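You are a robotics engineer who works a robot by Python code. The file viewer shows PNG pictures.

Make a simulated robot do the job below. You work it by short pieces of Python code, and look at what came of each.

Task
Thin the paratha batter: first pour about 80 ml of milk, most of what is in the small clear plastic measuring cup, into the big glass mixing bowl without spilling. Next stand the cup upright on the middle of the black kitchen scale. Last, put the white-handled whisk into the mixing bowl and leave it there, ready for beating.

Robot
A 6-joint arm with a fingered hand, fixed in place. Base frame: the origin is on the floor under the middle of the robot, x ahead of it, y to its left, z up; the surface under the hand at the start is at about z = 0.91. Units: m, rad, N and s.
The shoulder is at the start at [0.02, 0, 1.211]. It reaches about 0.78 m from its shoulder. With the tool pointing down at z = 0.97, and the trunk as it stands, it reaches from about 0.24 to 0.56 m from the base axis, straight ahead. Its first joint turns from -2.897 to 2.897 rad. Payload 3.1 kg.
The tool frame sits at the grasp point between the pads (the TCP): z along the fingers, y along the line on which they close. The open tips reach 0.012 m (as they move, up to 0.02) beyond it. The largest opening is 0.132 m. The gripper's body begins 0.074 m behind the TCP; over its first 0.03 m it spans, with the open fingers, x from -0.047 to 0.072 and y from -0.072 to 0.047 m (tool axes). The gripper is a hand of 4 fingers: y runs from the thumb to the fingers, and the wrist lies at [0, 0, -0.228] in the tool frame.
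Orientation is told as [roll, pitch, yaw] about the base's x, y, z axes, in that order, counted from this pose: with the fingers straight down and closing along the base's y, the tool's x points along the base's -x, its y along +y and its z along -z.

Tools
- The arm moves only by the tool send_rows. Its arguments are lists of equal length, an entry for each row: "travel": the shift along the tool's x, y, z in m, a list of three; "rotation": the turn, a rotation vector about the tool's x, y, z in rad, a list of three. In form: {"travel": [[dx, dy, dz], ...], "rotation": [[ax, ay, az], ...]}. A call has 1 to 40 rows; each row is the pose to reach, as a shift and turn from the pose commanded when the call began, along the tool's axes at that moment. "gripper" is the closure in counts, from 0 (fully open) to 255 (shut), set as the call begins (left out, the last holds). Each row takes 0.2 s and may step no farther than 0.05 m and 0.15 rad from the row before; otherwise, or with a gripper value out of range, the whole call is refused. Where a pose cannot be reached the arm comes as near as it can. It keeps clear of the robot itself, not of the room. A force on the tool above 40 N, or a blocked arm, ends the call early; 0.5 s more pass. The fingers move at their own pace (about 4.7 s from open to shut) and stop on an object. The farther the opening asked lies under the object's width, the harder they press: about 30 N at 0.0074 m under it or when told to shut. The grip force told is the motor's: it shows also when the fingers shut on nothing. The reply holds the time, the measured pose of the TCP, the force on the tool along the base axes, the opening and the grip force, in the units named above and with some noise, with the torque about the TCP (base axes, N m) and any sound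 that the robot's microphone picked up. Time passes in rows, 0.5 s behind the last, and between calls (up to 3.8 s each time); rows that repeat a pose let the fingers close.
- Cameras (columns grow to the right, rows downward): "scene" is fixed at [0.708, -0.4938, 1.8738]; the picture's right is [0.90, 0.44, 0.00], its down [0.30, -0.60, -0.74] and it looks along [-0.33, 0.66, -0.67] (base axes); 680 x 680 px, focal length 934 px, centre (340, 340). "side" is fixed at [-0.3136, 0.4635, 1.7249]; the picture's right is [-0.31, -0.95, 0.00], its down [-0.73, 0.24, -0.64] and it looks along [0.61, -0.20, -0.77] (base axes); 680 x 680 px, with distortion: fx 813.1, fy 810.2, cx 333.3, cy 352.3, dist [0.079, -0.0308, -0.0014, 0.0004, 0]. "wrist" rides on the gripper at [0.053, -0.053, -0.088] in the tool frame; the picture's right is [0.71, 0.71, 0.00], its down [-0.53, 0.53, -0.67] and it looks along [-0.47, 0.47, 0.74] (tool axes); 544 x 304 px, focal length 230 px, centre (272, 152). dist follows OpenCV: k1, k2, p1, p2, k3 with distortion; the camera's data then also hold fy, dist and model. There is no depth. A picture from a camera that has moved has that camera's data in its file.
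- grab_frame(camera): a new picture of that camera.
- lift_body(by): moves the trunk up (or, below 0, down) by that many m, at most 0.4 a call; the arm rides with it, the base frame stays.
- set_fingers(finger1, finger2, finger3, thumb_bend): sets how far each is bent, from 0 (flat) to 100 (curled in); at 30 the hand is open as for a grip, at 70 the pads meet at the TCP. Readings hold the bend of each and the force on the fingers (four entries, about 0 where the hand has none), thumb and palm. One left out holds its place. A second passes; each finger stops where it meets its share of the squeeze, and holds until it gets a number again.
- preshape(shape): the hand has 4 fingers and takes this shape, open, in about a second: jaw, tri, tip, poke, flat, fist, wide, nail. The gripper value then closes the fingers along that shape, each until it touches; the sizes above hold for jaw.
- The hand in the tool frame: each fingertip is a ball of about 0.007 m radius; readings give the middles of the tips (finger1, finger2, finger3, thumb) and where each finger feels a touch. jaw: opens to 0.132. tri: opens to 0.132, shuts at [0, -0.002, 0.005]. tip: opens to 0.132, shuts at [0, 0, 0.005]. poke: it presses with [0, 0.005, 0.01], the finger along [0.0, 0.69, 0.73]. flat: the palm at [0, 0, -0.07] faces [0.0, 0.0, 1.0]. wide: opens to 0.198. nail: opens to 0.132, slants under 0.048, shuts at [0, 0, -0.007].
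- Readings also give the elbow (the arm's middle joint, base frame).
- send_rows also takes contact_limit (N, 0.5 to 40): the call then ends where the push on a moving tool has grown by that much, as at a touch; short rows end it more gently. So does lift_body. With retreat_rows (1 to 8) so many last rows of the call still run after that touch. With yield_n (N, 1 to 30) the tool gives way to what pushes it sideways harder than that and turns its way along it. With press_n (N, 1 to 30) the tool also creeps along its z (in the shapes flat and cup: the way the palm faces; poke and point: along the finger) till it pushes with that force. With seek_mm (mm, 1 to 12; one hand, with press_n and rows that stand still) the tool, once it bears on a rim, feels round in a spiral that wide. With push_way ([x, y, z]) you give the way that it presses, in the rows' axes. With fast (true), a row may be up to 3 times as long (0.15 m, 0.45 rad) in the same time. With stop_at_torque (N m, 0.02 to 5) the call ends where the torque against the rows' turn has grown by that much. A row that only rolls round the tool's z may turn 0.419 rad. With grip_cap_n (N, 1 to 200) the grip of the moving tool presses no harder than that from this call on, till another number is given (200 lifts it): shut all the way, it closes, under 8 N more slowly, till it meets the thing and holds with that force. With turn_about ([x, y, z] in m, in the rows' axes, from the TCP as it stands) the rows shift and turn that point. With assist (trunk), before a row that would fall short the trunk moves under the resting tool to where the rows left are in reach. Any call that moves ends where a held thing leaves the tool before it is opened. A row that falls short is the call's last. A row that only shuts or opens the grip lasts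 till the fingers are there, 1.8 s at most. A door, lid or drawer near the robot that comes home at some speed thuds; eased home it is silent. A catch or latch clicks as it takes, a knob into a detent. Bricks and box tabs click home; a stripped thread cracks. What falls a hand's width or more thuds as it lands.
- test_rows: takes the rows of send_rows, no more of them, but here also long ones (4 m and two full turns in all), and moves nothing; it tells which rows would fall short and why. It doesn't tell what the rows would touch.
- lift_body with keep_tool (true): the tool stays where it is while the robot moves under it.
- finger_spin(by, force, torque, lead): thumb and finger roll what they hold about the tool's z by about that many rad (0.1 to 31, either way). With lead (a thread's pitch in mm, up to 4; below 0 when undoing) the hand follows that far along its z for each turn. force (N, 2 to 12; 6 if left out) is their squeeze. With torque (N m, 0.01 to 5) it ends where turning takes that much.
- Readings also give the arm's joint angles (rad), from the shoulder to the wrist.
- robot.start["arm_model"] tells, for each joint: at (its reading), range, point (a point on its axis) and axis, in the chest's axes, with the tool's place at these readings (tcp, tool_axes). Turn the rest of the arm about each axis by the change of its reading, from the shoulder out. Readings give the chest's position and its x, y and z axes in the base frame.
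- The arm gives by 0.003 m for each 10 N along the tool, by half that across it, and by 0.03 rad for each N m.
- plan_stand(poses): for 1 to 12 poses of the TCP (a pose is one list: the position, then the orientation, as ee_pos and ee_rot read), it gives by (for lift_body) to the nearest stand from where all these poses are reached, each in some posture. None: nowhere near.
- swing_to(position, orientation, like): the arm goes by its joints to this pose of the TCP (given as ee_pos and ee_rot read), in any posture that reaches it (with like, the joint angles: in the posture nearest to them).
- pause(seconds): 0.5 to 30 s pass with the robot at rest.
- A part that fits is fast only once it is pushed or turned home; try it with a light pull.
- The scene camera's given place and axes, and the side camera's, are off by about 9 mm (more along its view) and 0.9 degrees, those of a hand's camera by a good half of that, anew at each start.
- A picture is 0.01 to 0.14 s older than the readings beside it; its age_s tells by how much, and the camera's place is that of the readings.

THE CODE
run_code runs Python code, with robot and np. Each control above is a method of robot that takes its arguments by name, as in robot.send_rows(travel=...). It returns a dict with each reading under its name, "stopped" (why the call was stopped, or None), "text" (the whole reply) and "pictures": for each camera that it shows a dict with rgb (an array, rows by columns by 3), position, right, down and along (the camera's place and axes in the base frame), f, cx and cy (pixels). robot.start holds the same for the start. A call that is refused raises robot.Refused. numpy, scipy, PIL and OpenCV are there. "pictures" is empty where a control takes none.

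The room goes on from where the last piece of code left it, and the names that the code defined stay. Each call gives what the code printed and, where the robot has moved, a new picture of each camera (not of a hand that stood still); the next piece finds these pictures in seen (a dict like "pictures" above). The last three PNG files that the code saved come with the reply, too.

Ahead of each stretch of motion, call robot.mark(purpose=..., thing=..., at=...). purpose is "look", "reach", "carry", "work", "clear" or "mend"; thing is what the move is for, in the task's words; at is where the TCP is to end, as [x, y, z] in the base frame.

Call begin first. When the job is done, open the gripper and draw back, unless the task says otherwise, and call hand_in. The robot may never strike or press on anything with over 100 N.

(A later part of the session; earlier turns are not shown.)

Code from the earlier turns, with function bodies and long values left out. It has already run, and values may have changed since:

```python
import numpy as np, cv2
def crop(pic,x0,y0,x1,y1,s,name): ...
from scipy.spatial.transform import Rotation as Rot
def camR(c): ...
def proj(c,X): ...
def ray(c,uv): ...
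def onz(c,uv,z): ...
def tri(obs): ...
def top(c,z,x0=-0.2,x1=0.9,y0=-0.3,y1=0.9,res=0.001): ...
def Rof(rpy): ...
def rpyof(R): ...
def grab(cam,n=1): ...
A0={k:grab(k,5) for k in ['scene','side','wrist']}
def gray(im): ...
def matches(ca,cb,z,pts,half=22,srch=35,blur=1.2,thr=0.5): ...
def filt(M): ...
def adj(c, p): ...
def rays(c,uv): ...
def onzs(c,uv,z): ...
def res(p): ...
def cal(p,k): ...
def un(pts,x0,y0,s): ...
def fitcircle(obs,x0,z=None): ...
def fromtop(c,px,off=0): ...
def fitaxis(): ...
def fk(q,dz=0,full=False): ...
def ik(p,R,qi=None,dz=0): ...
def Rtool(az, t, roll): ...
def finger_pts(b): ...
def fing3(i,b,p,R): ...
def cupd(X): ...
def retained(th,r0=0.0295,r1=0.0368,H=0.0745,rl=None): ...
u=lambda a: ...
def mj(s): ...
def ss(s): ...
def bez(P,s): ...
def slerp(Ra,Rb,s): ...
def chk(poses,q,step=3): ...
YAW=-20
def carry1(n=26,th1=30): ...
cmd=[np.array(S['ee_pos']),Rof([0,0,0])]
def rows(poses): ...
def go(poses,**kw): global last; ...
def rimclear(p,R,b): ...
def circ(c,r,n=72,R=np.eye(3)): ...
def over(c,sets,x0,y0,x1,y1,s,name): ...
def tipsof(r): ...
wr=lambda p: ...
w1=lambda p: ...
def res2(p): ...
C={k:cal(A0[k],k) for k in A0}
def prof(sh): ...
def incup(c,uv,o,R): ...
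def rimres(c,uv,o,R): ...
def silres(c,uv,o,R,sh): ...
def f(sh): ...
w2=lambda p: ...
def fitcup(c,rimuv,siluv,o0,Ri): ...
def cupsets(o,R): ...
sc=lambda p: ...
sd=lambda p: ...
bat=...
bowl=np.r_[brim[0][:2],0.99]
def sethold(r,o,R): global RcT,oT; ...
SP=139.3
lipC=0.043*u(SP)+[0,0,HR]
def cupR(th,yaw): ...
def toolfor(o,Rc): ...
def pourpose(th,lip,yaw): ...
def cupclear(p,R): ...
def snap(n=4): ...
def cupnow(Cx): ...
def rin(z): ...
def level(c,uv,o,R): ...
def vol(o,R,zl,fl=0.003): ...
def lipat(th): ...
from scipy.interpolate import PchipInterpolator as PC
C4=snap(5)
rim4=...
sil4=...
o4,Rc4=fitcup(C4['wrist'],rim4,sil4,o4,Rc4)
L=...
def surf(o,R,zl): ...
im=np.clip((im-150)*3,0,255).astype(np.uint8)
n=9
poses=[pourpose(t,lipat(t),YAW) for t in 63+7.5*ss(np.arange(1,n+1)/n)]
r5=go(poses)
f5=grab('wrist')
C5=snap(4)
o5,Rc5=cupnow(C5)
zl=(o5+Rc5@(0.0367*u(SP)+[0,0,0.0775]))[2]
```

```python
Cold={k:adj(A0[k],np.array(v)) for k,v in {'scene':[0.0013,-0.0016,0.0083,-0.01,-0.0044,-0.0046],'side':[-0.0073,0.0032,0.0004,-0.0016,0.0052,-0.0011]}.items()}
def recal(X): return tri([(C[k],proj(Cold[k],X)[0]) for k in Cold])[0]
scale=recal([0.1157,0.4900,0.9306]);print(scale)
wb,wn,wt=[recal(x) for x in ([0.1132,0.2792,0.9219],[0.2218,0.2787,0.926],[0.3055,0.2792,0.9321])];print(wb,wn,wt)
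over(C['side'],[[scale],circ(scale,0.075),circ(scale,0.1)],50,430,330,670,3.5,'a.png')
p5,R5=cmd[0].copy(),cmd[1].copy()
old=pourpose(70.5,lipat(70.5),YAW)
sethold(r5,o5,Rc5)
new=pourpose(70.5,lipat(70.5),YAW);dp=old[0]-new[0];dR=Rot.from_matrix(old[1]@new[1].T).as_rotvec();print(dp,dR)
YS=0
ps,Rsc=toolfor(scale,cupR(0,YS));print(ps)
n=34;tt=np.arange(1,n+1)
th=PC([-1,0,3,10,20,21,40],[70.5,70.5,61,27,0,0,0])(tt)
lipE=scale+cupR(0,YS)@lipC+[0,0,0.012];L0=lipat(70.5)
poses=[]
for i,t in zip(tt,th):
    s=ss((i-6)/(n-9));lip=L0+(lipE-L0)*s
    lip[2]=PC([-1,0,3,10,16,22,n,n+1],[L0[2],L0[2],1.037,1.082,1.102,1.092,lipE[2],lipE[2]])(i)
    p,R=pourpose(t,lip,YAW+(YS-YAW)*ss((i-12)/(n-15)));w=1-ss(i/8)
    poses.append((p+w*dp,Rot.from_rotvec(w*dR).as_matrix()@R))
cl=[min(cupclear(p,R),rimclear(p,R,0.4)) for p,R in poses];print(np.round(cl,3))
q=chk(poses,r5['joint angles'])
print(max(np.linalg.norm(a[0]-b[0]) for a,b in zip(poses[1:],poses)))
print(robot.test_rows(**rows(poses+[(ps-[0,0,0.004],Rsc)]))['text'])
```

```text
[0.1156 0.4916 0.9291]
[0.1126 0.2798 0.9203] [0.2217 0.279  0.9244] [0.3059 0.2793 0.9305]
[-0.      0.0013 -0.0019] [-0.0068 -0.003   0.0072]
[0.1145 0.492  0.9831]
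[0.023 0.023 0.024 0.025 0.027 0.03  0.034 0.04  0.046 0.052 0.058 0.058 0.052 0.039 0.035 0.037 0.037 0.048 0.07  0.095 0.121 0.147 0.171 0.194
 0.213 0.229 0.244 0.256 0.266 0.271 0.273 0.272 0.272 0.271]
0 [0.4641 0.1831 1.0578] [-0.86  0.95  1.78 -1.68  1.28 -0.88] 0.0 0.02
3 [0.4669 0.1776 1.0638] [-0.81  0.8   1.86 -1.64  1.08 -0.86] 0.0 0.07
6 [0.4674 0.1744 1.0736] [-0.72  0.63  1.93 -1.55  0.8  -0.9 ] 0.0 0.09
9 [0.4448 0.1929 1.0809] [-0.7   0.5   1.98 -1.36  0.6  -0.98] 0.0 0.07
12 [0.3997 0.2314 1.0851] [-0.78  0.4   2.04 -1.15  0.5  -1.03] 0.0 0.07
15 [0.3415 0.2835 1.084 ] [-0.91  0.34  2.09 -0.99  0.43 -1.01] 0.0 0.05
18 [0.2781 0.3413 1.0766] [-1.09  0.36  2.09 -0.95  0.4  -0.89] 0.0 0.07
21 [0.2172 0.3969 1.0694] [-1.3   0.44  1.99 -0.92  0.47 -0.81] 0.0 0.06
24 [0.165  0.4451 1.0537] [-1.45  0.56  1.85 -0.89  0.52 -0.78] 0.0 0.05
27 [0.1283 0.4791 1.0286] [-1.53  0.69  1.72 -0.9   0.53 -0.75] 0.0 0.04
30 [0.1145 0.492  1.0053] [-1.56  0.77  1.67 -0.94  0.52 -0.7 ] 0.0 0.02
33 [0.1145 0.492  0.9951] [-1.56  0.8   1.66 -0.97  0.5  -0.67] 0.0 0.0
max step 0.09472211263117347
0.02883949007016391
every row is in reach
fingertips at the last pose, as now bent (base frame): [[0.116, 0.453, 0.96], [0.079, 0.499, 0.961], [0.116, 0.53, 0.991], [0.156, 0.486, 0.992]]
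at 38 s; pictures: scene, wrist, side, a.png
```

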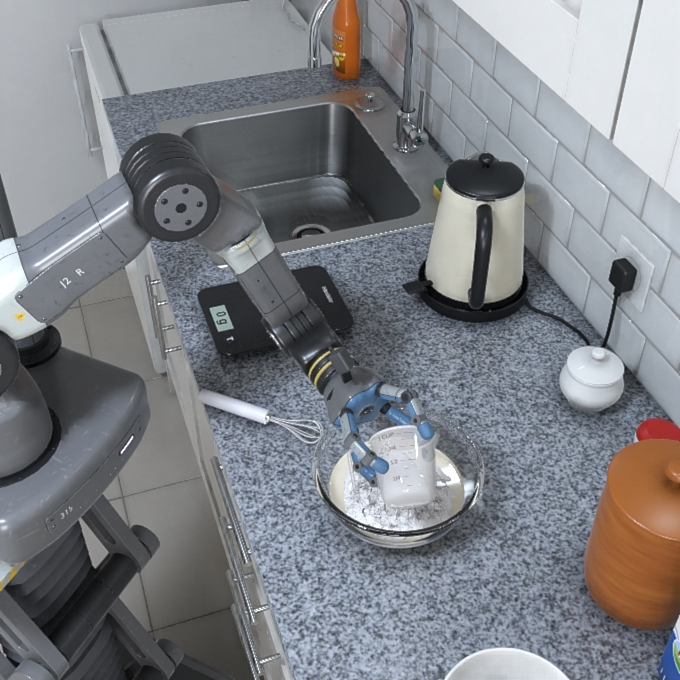

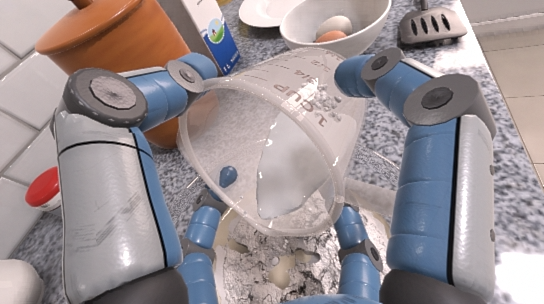

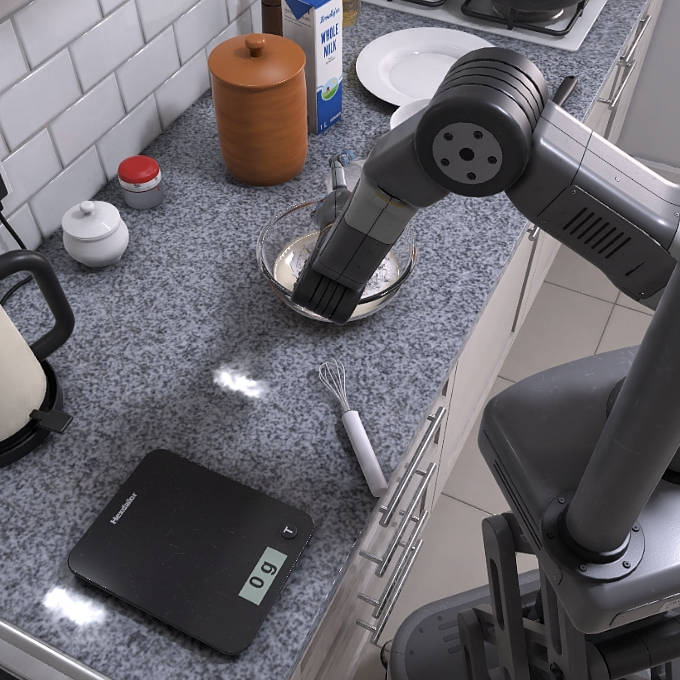

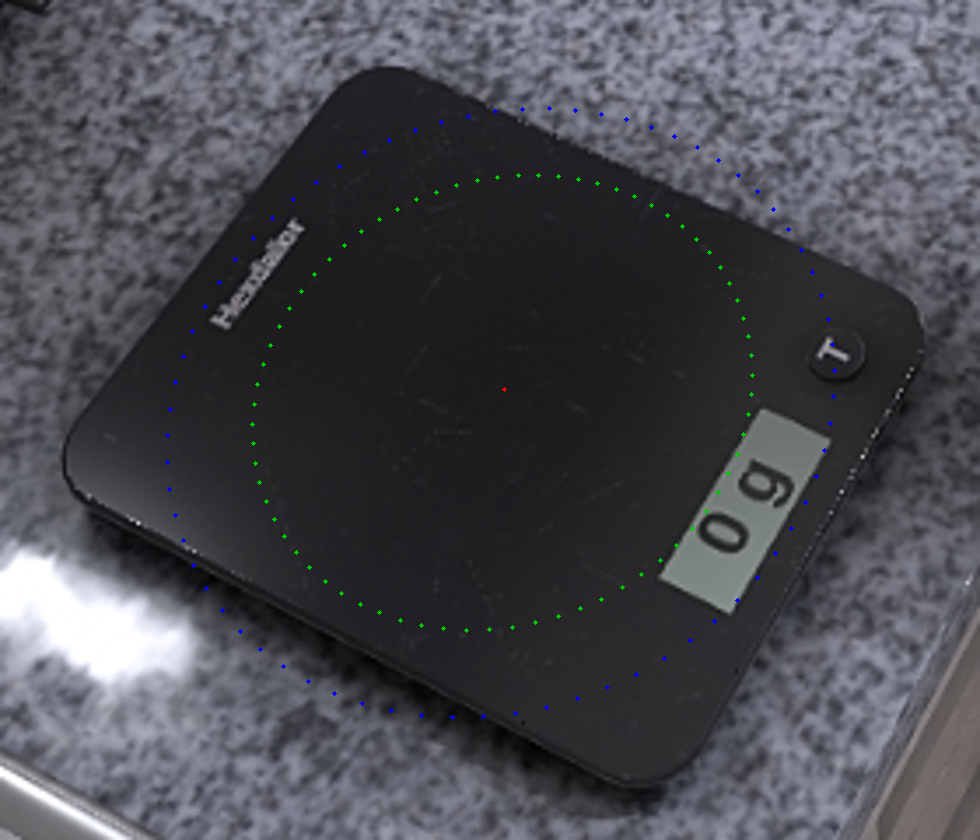

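```python
off=np.array([0.003,0.003,0]);ps=ps+off
poses=[(p+off*ss((i-5)/(n-9)),R) for i,(p,R) in enumerate(poses)]
robot.mark(purpose='carry',thing='measuring cup to the middle of the black kitchen scale',at=ps.tolist())
r6=go(poses)
if not r6['stopped']:
    r6=go([(ps+[0,0,d],Rsc) for d in (0.009,0.006,0.0035,0.0015,0,-0.0015,-0.003)],contact_limit=2.5)
```

```text
time: 45.6
ee_pos: [0.1162, 0.4945, 0.9971]
ee_rot: [-0.406, -0.375, 1.561]
force: [0.4, 0.0, -0.1]
ft_torque: [-0.01, 0.03, -0.03]
opening: 0.0725
gripper_force: 11.7
shape: jaw
bend: [48.0, 49.0, 50.0, 47.0]
finger forces: [12.5, 11.9, 10.8, 0.2, 11.4, 0.0]
fingertips: [[0.0427, -0.001, 0.005], [-0.0004, 0.0413, 0.0055], [-0.04, 0.0002, 0.0057], [0.0001, -0.0438, 0.0043]]
touch: [[0.0392, -0.0003, 0.0058], [0.0009, 0.0367, 0.0058], [-0.0371, -0.0001, 0.0034], [-0.0009, -0.0442, -0.0078]]
joint angles: [-1.559, 0.789, 0.0, 1.665, -0.951, 0.506, -0.688]
elbow: [0.0208, 0.2206, 1.3813]
joints allow a turn about the tool's z of: [3.665, -2.269]
trunk travel left (down, up): [-0.335, 0.05]
chest position: [-0.0007, 0.0023, 1.209]
chest axes: [[1.0, 0.0, -0.0002], [0.0, 1.0, -0.0021], [0.0002, 0.0021, 1.0]]
stopped None err [-0.0013 -0.0005  0.002 ] [-0.0009  0.0037 -0.0025]
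time: 47.7
ee_pos: [0.1155, 0.4941, 0.9836]
ee_rot: [-0.406, -0.375, 1.563]
force: [0.1, 0.7, 0.9]
ft_torque: [-0.03, -0.01, 0.01]
opening: 0.0725
gripper_force: 11.8
shape: jaw
bend: [48.0, 49.0, 50.0, 47.0]
finger forces: [12.5, 11.8, 11.0, 0.0, 11.5, 0.1]
fingertips: [[0.0427, -0.001, 0.005], [-0.0004, 0.0413, 0.0055], [-0.04, 0.0002, 0.0057], [0.0001, -0.0438, 0.0043]]
touch: [[0.0384, -0.0008, 0.0065], [0.0013, 0.0372, 0.0067], [-0.0375, 0.0003, 0.0028], [-0.0012, -0.0441, -0.0076]]
joint angles: [-1.56, 0.824, 0.0, 1.66, -0.998, 0.489, -0.635]
elbow: [0.0182, 0.2255, 1.3735]
joints allow a turn about the tool's z of: [3.665, -2.269]
trunk travel left (down, up): [-0.335, 0.05]
chest position: [-0.0007, 0.0021, 1.209]
chest axes: [[1.0, 0.0, -0.0002], [0.0, 1.0, -0.0019], [0.0002, 0.0019, 1.0]]
stopped in row 7: the force on the tool changed by as much as was asked; the commanded pose now lies on the row's line, as far along as the tool got
stopped stopped in row 7: the force on the tool changed by as much as was asked; the commanded pose now lies on the row's line, as far along as the tool got err [-0.002  -0.0009  0.0035] [-0.0009  0.0037 -0.0005]
at 48 s; pictures: scene, wrist, side
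```

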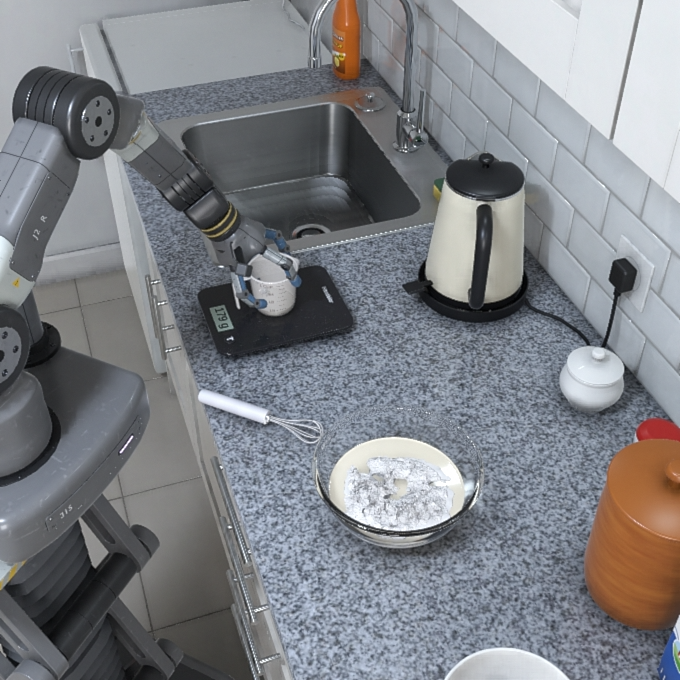

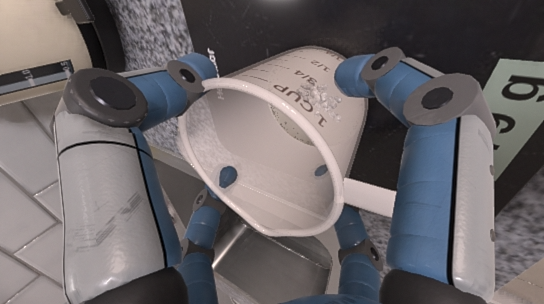

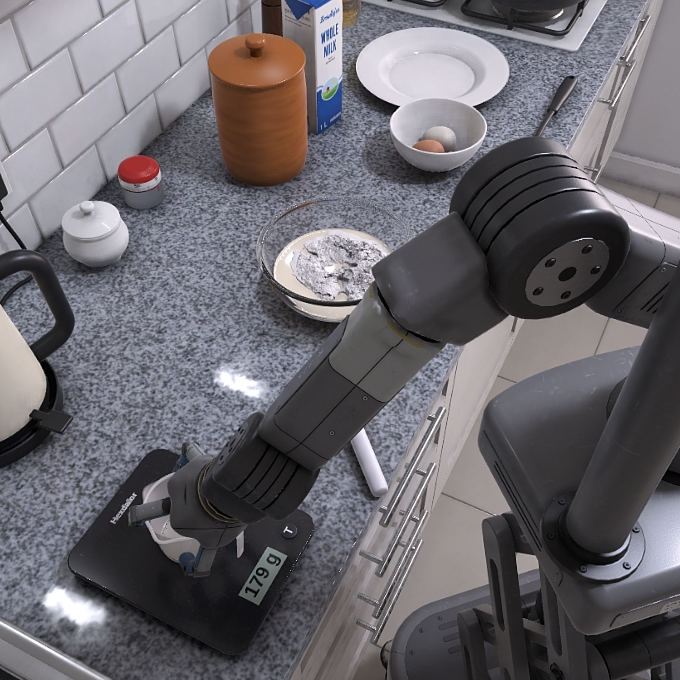

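```python
C6=snap(4)
def edge(c,f0):
    out=[]
    g=c['rgb'].astype(np.float32);w=g[...,0]+1.5*(g[...,0]-g[...,2])
    view=np.degrees(np.arctan2(*(f0[:2]-c['position'][:2])[::-1]))
    for a in view+np.arange(-100,101,4):
        rs=np.linspace(f0[3]-0.005,f0[3]+0.006,111);v=0
        for da in (-1.5,-.5,.5,1.5):
            uv=(proj(c,f0[:3]+rs[:,None]*u(a+da))-0.5).astype(np.float32);v=v+cv2.remap(w,uv[None,:,0],uv[None,:,1],cv2.INTER_LINEAR)[0]
        d=v[:-16]-v[16:];k=d.argmax()+8;out.append(proj(c,f0[:3]+rs[k]*u(a))[0])
    return np.array(out)
b0=fitcircle([(C[k],edge(C[k],bat[0])) for k in ('scene','side')],bat[0]);g1=bat[0]+[0,0,0.0036,0.0027]
b1=fitcircle([(C6[k],edge(C6[k],g1)) for k in ('scene','side')],g1);print(b0,b1)
print('ml',np.pi*((b0[0][3]+b1[0][3])/2)**2*(b1[0][2]-b0[0][2])*1e6)
o6,Rc6=cupnow(C6);print(o6,Rc6[:,2])
over(C6['scene'],[circ(b1[0][:3],b1[0][3])],295,385,505,565,5,'a.png')
over(C6['side'],[circ(b1[0][:3],b1[0][3])],240,175,440,335,5,'b.png')
over(C6['wrist'],[circ(o6+[0,0,0.011],rin(0.011))],160,30,400,270,4,'c.png')
```

```text
(array([0.4404, 0.2242, 0.9444, 0.0829]), np.float64(0.002931344977064085)) (array([0.4406, 0.2241, 0.9477, 0.0861]), np.float64(0.005162883659639739))
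ml 73.14986676976858
[0.115  0.4928 0.9298] [0.0032 0.0014 1.0001]
at 48 s; pictures: a.png, b.png, c.png
```

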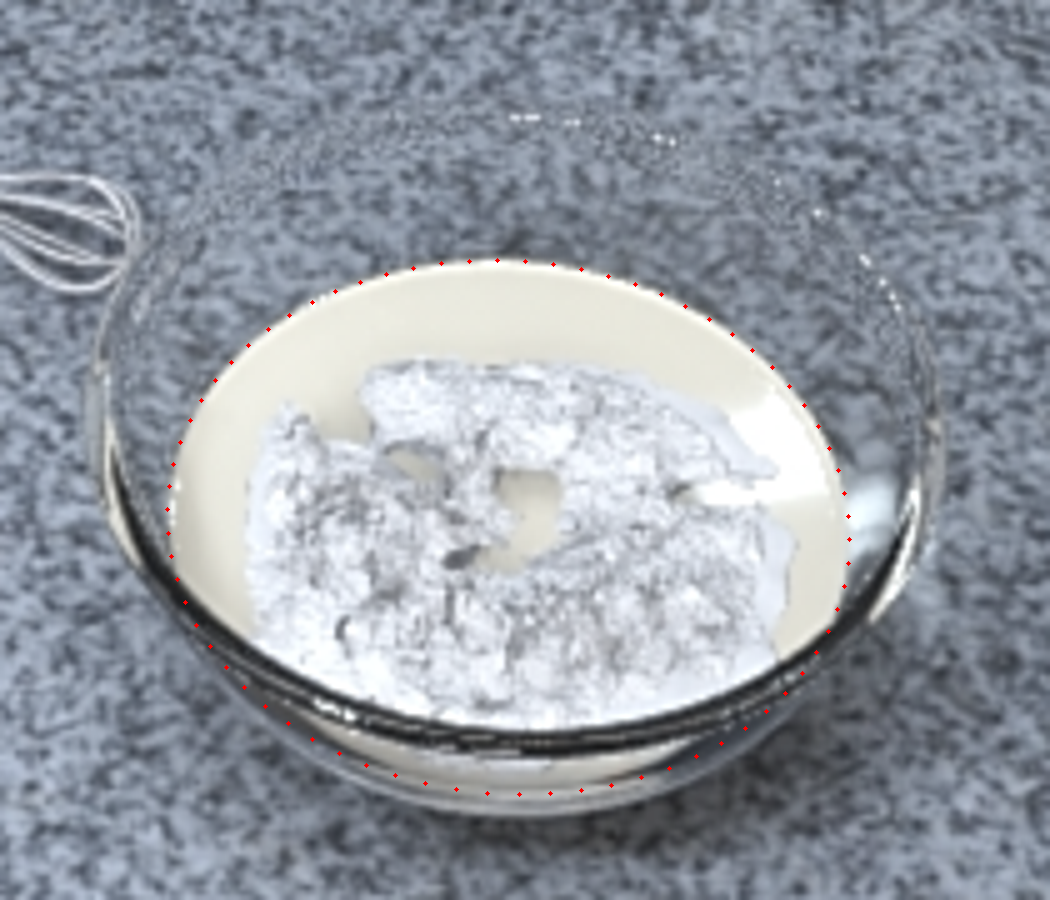

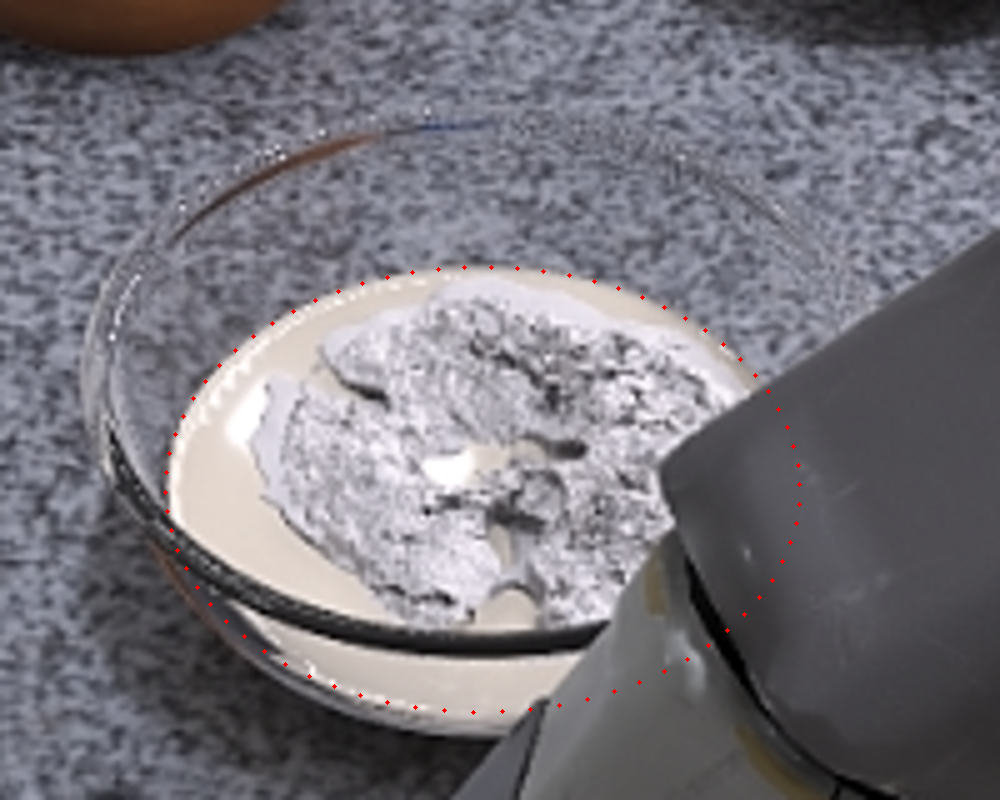

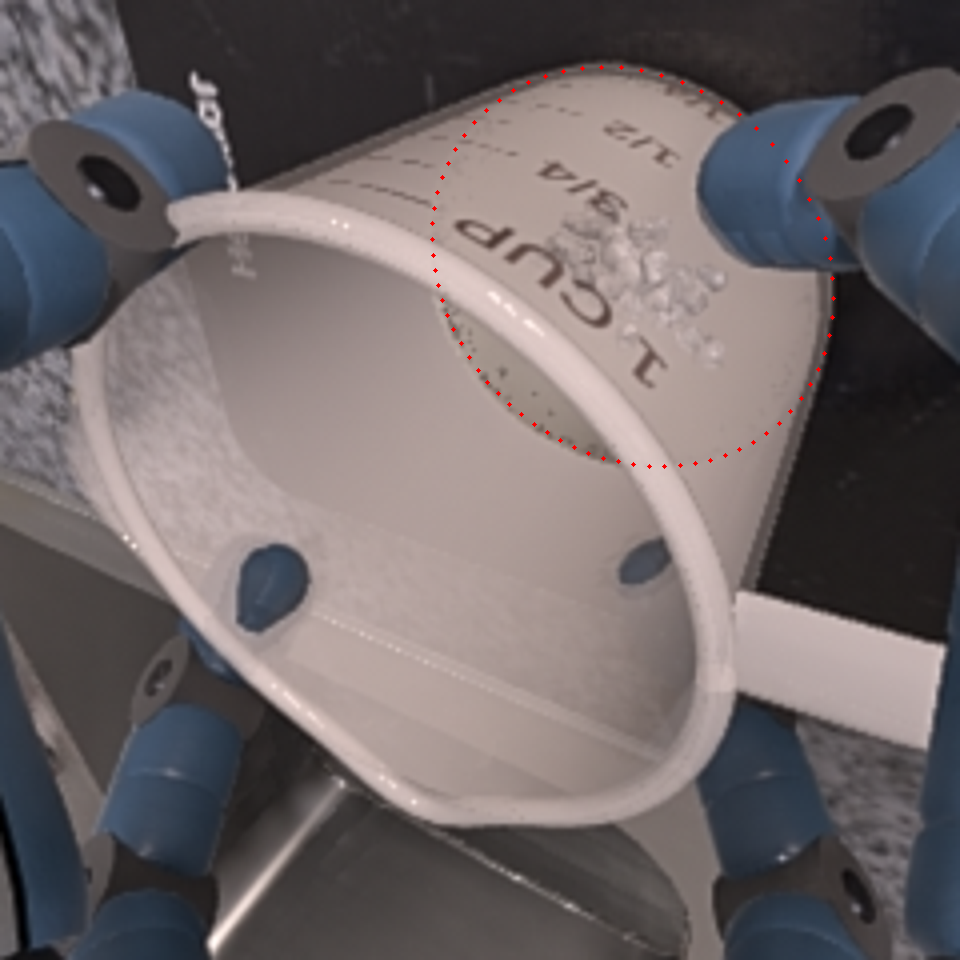

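```python
cmd[0]=np.r_[ps[:2],0.9825];cmd[1]=Rsc
pa=cmd[0].copy();pup=pa-0.04*Rsc[:,2]+[0,0,0.055]
robot.mark(purpose='clear',thing='measuring cup on the kitchen scale',at=pup.tolist())
n=8
r7=go([(pa,Rsc)]+[(bez([pa,pa-0.03*Rsc[:,2],pup],ss(i/n)),Rsc) for i in range(1,n+1)],gripper=35)
Rw=Rtool(0,2,90);pw=np.array([0.167,0.2794,0.9252]);pwp=pw+[0,0,0.04]
n=14
poses=[(bez([pup,pup+[0.015,-0.08,0.01],pwp+[0,0.01,0.09],pwp],ss(i/n)),slerp(Rsc,Rw,ss(i/n))) for i in range(1,n+1)]
def cupcl(p,R,b):
    H=np.vstack([circ(o6+[0,0,0.077],0.04),circ(o6+[0,0,0.05],0.037)]+[o6+r*u(229.7)+[0,0,0.072] for r in (0.045,0.055,0.065)])
    return min((np.linalg.norm(X[:,None]-H[None],axis=2).min(1)-r).min() for X,r in (fing3(i,b,p,R) for i in range(4)))
cl=[cupcl(p,R,0.14) for p,R in poses];print(np.round(cl,3));chk(poses,r7['joint angles'])
t=robot.test_rows(**rows(poses+[(pw,Rw)]));print(t['text'])
if not r7['stopped'] and min(cl)>0.015 and t['text'].startswith('every'):
    robot.mark(purpose='reach',thing='white-handled whisk',at=pw.tolist())
    r8=go(poses,gripper=125)
```

```text
time: 51.5
ee_pos: [0.1006, 0.4815, 1.0715]
ee_rot: [-0.406, -0.375, 1.561]
force: [-0.9, -0.5, -0.7]
ft_torque: [0.02, 0.03, -0.01]
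opening: 0.1139
gripper_force: 0.2
shape: jaw
bend: [35.0, 35.0, 35.0, 36.0]
finger forces: [0.0, 0.0, 0.1, 0.0, 0.1, 0.1]
fingertips: [[0.0643, -0.0003, 0.0055], [0.0, 0.0643, 0.0052], [-0.0639, -0.0001, 0.0051], [-0.0001, -0.0637, 0.005]]
joint angles: [-1.595, 0.581, 0.0, 1.716, -0.764, 0.627, -0.878]
elbow: [0.0163, 0.1786, 1.4218]
joints allow a turn about the tool's z of: [3.84, -2.094]
trunk travel left (down, up): [-0.335, 0.05]
chest position: [-0.0007, 0.0021, 1.209]
chest axes: [[1.0, 0.0, -0.0001], [0.0, 1.0, -0.0019], [0.0001, 0.0019, 1.0]]
stopped None err [-0.0009 -0.0001 -0.0001] [-0.0009  0.0037 -0.0025]
[0.038 0.039 0.041 0.042 0.041 0.049 0.064 0.08  0.095 0.108 0.116 0.121 0.124 0.125]
0 [0.1022 0.4781 1.072 ] [-1.59  0.58  1.71 -0.76  0.63 -0.88] 0.0 0.01
3 [0.1139 0.4313 1.0731] [-1.54  0.47  1.86 -0.63  0.62 -0.89] 0.0 0.06
6 [0.1399 0.3543 1.0559] [-1.38  0.36  2.08 -0.44  0.56 -0.96] 0.0 0.07
9 [0.1617 0.2964 1.0114] [-1.2   0.4   2.2  -0.23  0.46 -1.09] 0.0 0.06
12 [0.167  0.2799 0.9691] [-1.12  0.54  2.18 -0.09  0.4  -1.17] 0.0 0.04
13 [0.167  0.2794 0.9652] [-1.11  0.55  2.18 -0.08  0.4  -1.17] 0.0 0.01
max step 0.07584496213192748
every row is in reach
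fingertips at the last pose, as now bent (base frame): [[0.121, 0.233, 0.919], [0.121, 0.324, 0.919], [0.212, 0.324, 0.922], [0.212, 0.233, 0.922]]
time: 54.7
ee_pos: [0.1657, 0.279, 0.9646]
ee_rot: [-0.026, -0.026, 0.785]
force: [-0.4, 0.9, -0.3]
ft_torque: [0.0, -0.02, 0.0]
opening: 0.0668
gripper_force: 0.1
shape: jaw
bend: [50.0, 50.0, 50.0, 49.0]
finger forces: [0.1, 0.0, 0.0, 0.1, 0.0, 0.0]
fingertips: [[0.041, -0.0001, 0.0053], [0.0003, 0.04, 0.0049], [-0.0401, -0.0003, 0.0046], [-0.0004, -0.041, 0.0053]]
joint angles: [-1.11, 0.543, 0.0, 2.19, -0.086, 0.393, -1.166]
elbow: [0.0968, 0.1545, 1.4289]
joints allow a turn about the tool's z of: [4.189, -1.745]
trunk travel left (down, up): [-0.335, 0.05]
chest position: [0.0008, 0.0019, 1.2106]
chest axes: [[1.0, 0.0, -0.0006], [0.0, 1.0, -0.0015], [0.0006, 0.0015, 1.0]]
stopped None err [-0.0013 -0.0004 -0.0006] [ 0.     -0.0019 -0.0007]
at 55 s; pictures: scene, wrist, side
```

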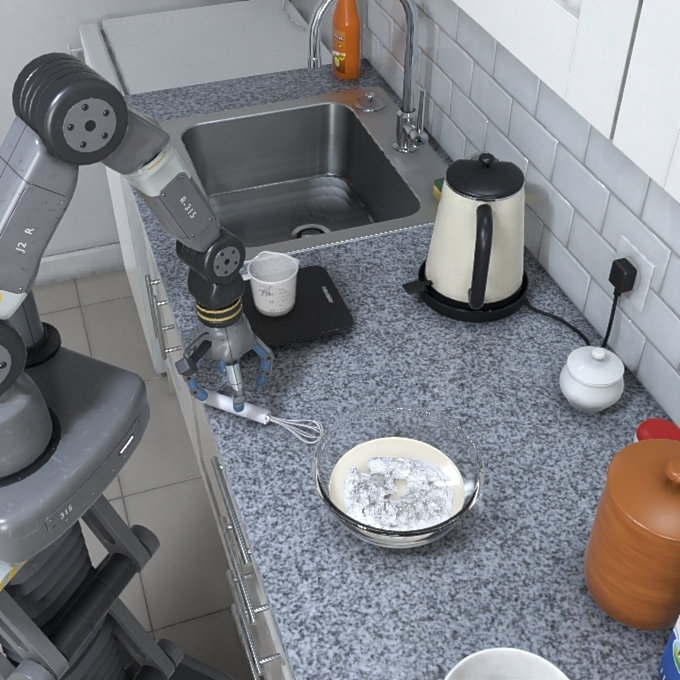

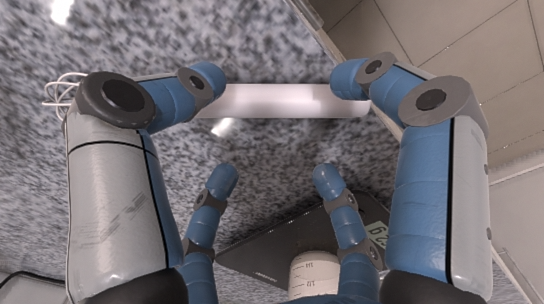

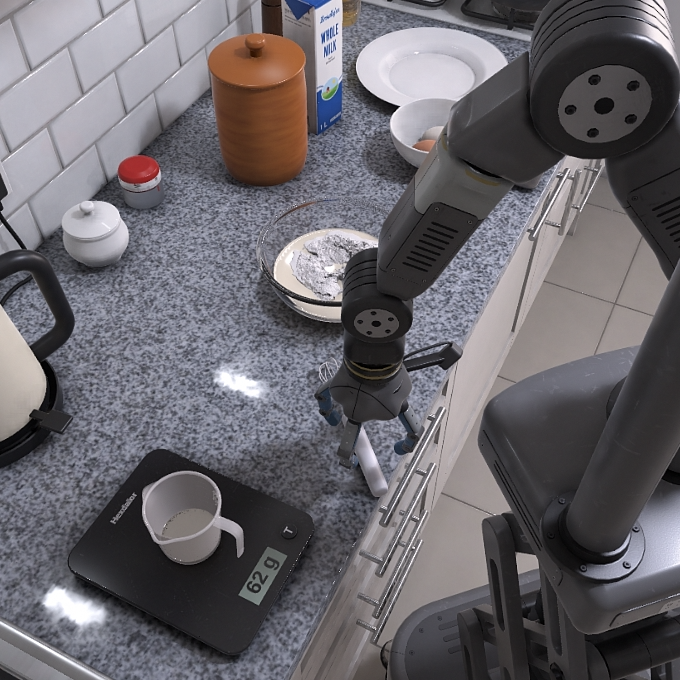

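```python
C8=snap(3)
ax=(wt-wb)/np.linalg.norm(wt-wb);Rax=np.array([[0,1,0],np.cross(ax,[0,1,0]),ax]).T
over(C8['wrist'],[np.vstack([circ(wb+ax*s,0.0098,24,Rax) for s in (0,0.04,0.07,0.109)]),[wt],tipsof(r8)],30,40,400,210,3,'a.png')
over(C8['scene'],[tipsof(r8)],170,330,330,460,6,'b.png')
c=C8['wrist'];g=c['rgb'][...,0].astype(float)
for x in (240,280,320):
    v=g[70:135,x-5:x+5].mean(1);d=np.diff(v);a=d[:25].argmax()+71;b=d[35:].argmin()+106
    ra,rb=ray(c,(x,a)),ray(c,(x,b));aa,ab=np.arctan2(ra[1],-ra[2]),np.arctan2(rb[1],-rb[2]);X=onz(c,(x,(a+b)/2),0.922);z=wb[2]+(X[0]-wb[0])*0.045
    h=c['position'][2]-z;m=(aa+ab)/2;print(a,b,X[0],'y',c['position'][1]+h*np.tan(m),'r',h/np.cos(m)*np.sin((ab-aa)/2),z)
```

```text
84 118 0.19043161028543232 y 0.27929973394066177 r 0.010224299530281013 0.9237841125266016
84 118 0.16542587066349895 y 0.27942577283781056 r 0.010232375056571378 0.9226588542436146
84 118 0.14079121931724314 y 0.27954082394746677 r 0.010238845965625392 0.9215502949330331
at 55 s; pictures: a.png, b.png
```

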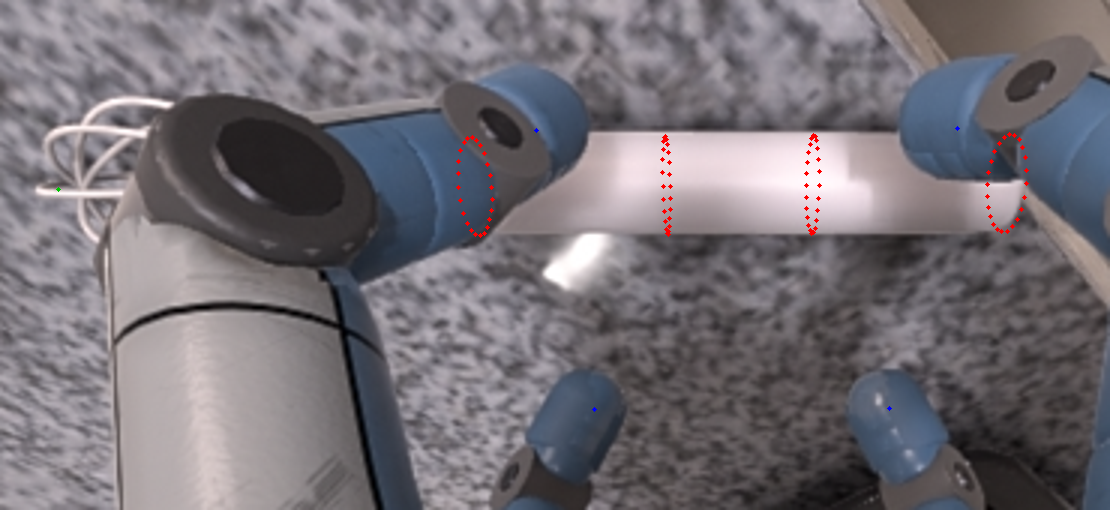

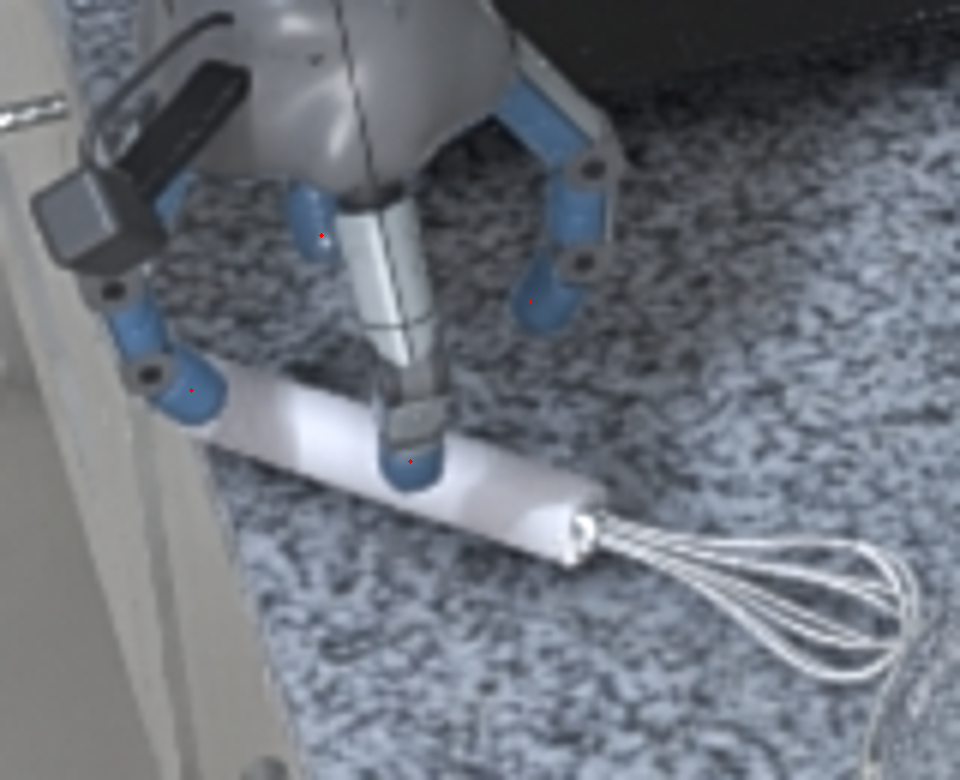

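```python
pw=np.array([0.1675,0.2797,0.9262])
robot.mark(purpose='reach',thing='white-handled whisk',at=pw.tolist())
n=6;pa=cmd[0].copy()
r9=go([(pa+(pw-pa)*ss(i/n),Rw) for i in range(1,n+1)],gripper=145)
if not r9['stopped'] and max(r9['finger forces'])<1.5:
    r9=go([(pw,Rw)]*2,gripper=255,grip_cap_n=10)
```

```text
time: 56.3
ee_pos: [0.1689, 0.2791, 0.9257]
ee_rot: [-0.027, -0.026, 0.785]
force: [0.6, 0.9, 0.1]
ft_torque: [0.02, 0.0, -0.02]
opening: 0.0555
gripper_force: 0.1
shape: jaw
bend: [53.0, 53.0, 53.0, 53.0]
finger forces: [0.0, 0.0, 0.0, 0.0, 0.1, 0.1]
fingertips: [[0.0356, -0.0004, 0.0051], [0.0005, 0.035, 0.0055], [-0.0356, 0.0004, 0.005], [-0.0002, -0.0356, 0.0051]]
joint angles: [-1.107, 0.677, 0.0, 2.166, -0.12, 0.281, -1.133]
elbow: [0.1125, 0.1765, 1.4038]
joints allow a turn about the tool's z of: [4.189, -1.92]
trunk travel left (down, up): [-0.335, 0.05]
chest position: [0.0007, 0.0022, 1.2106]
chest axes: [[1.0, 0.0, -0.0006], [0.0, 1.0, -0.0017], [0.0006, 0.0017, 1.0]]
stopped None err [ 0.0014 -0.0006 -0.0005] [-0.0007 -0.0026 -0.0008]
time: 58.2
ee_pos: [0.1689, 0.2789, 0.9257]
ee_rot: [-0.027, -0.026, 0.785]
force: [0.3, 0.7, 0.3]
mean force: [-0.1, 0.05, -0.02]
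ft_torque: [0.0, -0.03, 0.0]
opening: 0.0247
gripper_force: 10.2
shape: jaw
bend: [63.0, 62.0, 61.0, 63.0]
finger forces: [8.4, 9.4, 10.2, 0.0, 11.0, 0.0]
fingertips: [[0.0184, -0.0008, 0.0057], [0.0009, 0.0209, 0.0053], [-0.0222, -0.0004, 0.0048], [0.0006, -0.0184, 0.005]]
touch: [[0.0162, 0.0039, 0.0036], [0.0029, 0.0173, 0.0041], [-0.0194, -0.0029, 0.0042], [-0.0031, -0.0141, 0.0056]]
joint angles: [-1.108, 0.677, 0.0, 2.168, -0.122, 0.281, -1.131]
elbow: [0.1125, 0.1765, 1.4038]
joints allow a turn about the tool's z of: [4.189, -1.92]
trunk travel left (down, up): [-0.335, 0.05]
chest position: [0.0007, 0.0021, 1.2106]
chest axes: [[1.0, 0.0, -0.0006], [0.0, 1.0, -0.0017], [0.0006, 0.0017, 1.0]]
stopped None err [ 0.0014 -0.0008 -0.0005] [-0.0007 -0.0026 -0.0008]
at 58 s; pictures: scene, wrist, side
```

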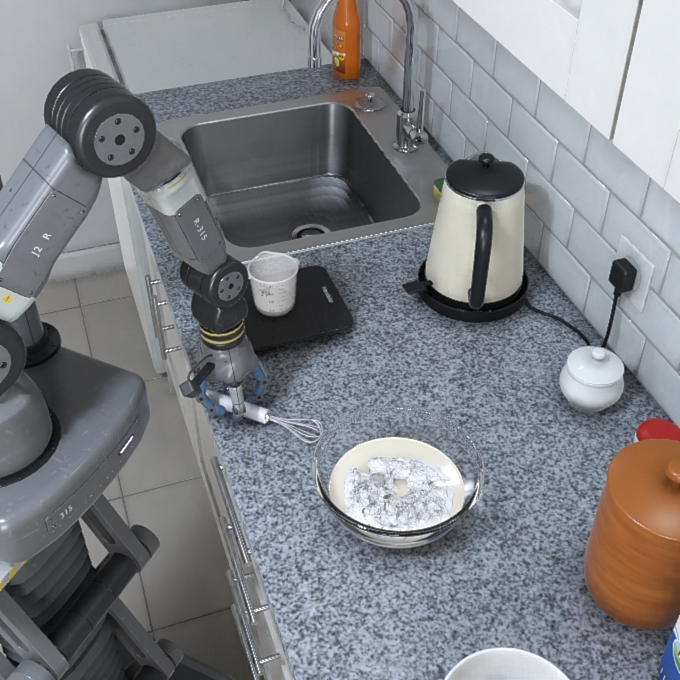

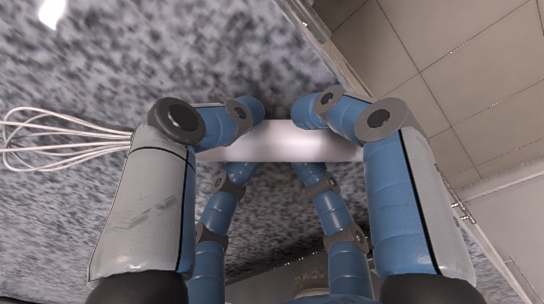

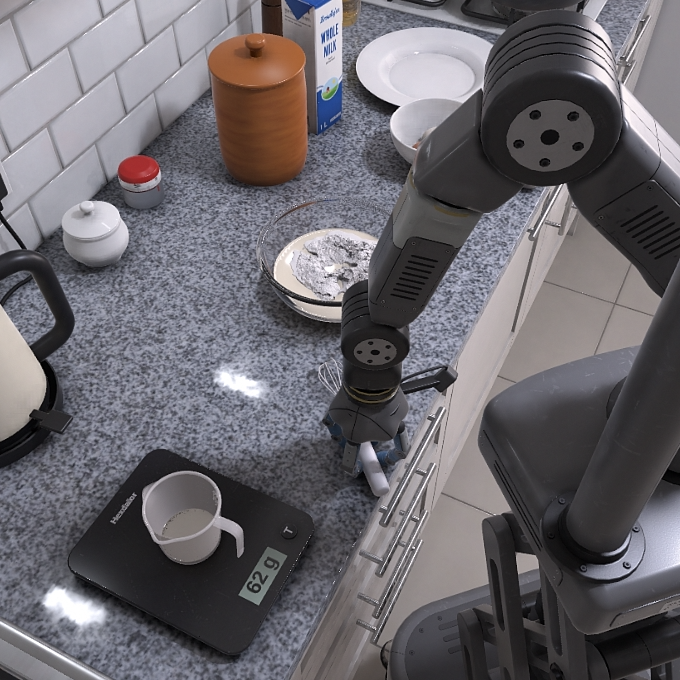

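```python
C9=snap(3)
R9=Rof(r9['ee_rot']);p9=np.array(r9['ee_pos'])
wbT=R9.T@(wb-p9);axT=R9.T@ax;hT=wbT+0.177*axT
def wpose(head,hd,pitch):
    R=Rot.from_euler('z',np.radians(hd)).as_matrix()@Rot.from_euler('y',np.radians(pitch)+np.arcsin(ax[2])).as_matrix()@Rw
    return head-R@hT,R
HD=25;PI=27.5
head=np.r_[bowl[:2],0.9335]+0.033*u(HD)
pf,Rf=wpose(head,HD,PI);print(pf,Rf@axT)
def wclear(p,R):
    s=np.linspace(0,0.177,178);X=p+(wbT+s[:,None]*axT)@R.T;r=np.interp(s,[0,.109,.11,.177],[.0102,.0102,.004,.02])
    return (np.hypot(np.linalg.norm(X[:,:2]-bowl[:2],axis=1)-0.103,X[:,2]-0.9885)-0.003-r).min()
print('gap at rim',wclear(pf,Rf))
pov=pf+[0,0,0.055];n=22;poses=[]
for i in range(1,n+1):
    s=ss(i/n)
    p=bez([pw,pw+[0,0,0.13],pw+[0.02,-0.01,0.16],pov+[-0.02,0.01,0.05],pov],s)
    a=ss((s-0.3)/0.7)
    poses.append((p,wpose(head,HD*ss((s-0.15)/0.85),-np.degrees(np.arcsin(ax[2]))*(1-a)+PI*a)[1]))
cl=[wclear(*p) for p in poses];print(np.round(cl,3));chk(poses,r9['joint angles'])
t=robot.test_rows(**rows(poses+[(pf+[0,0,.02],Rf),(pf,Rf)]));print(t['text'])
if min(cl)>0.02 and t['text'].startswith('every'):
    robot.mark(purpose='carry',thing='white-handled whisk into the mixing bowl',at=pf.tolist())
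    r10=go(poses)
    C10=snap(3)
    def wsets(r):
        R=Rof(r['ee_rot']);p=np.array(r['ee_pos']);RA=R@R9.T@Rax
        return [np.vstack([circ(p+R@(wbT+axT*s),rr,24,RA) for s,rr in ((0,.01),(0.109,.01),(0.177,.019),(0.196,.001))])]
    over(C10['wrist'],wsets(r10),0,0,544,304,2,'a.png')
    over(C10['scene'],wsets(r10),280,365,500,565,5,'b.png')
```

```text
[0.3753 0.1929 0.9916] [ 0.8036  0.3727 -0.464 ]
gap at rim 0.0011871810073034346
[0.059 0.053 0.045 0.038 0.034 0.033 0.036 0.041 0.046 0.048 0.048 0.049 0.05  0.054 0.058 0.06  0.059 0.055 0.051 0.049 0.047 0.047]
0 [0.1675 0.2797 0.9293] [-1.11  0.68  2.15 -0.11  0.3  -1.14] 0.0 0.01
3 [0.1687 0.2791 0.9672] [-1.11  0.55  2.17 -0.08  0.4  -1.18] 0.0 0.05
6 [0.18   0.2742 1.0203] [-1.07  0.39  2.16 -0.06  0.58 -1.26] 0.0 0.06
9 [0.2164 0.259  1.0606] [-0.92  0.32  2.07  0.02  0.77 -1.56] 0.0 0.15
12 [0.2779 0.2337 1.0771] [-0.68  0.48  1.75  0.1   1.11 -1.99] 0.0 0.13
15 [0.3378 0.2089 1.0719] [-0.54  0.78  1.3   0.06  1.47 -2.22] 0.0 0.15
18 [0.3691 0.1957 1.0558] [-0.5   0.98  1.01  0.03  1.64 -2.3 ] 0.0 0.06
21 [0.3753 0.1929 1.0466] [-0.49  1.02  0.96  0.02  1.65 -2.31] 0.0 0.0
max step 0.15827872509400231
every row is in reach
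fingertips at the last pose, as now bent (base frame): [[0.367, 0.174, 0.994], [0.354, 0.199, 0.994], [0.378, 0.211, 0.98], [0.388, 0.184, 0.981]]
time: 63.8
ee_pos: [0.3744, 0.1921, 1.0469]
ee_rot: [0.368, 0.346, 1.285]
force: [-0.1, 0.0, -1.3]
ft_torque: [-0.01, 0.0, 0.0]
opening: 0.0246
gripper_force: 10.5
shape: jaw
bend: [63.0, 62.0, 61.0, 63.0]
finger forces: [8.2, 9.6, 10.4, 0.1, 11.7, 0.1]
fingertips: [[0.0184, -0.0008, 0.0057], [0.0009, 0.0209, 0.0053], [-0.0222, -0.0004, 0.0048], [0.0006, -0.0184, 0.005]]
touch: [[0.0156, 0.0032, 0.0041], [0.0029, 0.0172, 0.0051], [-0.0188, -0.0033, 0.0043], [-0.0038, -0.0148, 0.0045]]
joint angles: [-0.483, 1.005, 0.0, 0.99, 0.023, 1.642, -2.314]
elbow: [0.24, 0.1161, 1.328]
joints allow a turn about the tool's z of: [5.236, -0.698]
trunk travel left (down, up): [-0.335, 0.05]
chest position: [0.0014, 0.0021, 1.2102]
chest axes: [[1.0, 0.0, -0.0014], [0.0, 1.0, -0.0014], [0.0014, 0.0014, 1.0]]
stopped None err [-0.0009 -0.0008  0.0003] [-0.0011  0.0013 -0.0016]
at 64 s; pictures: scene, wrist, side, a.png, b.png
```

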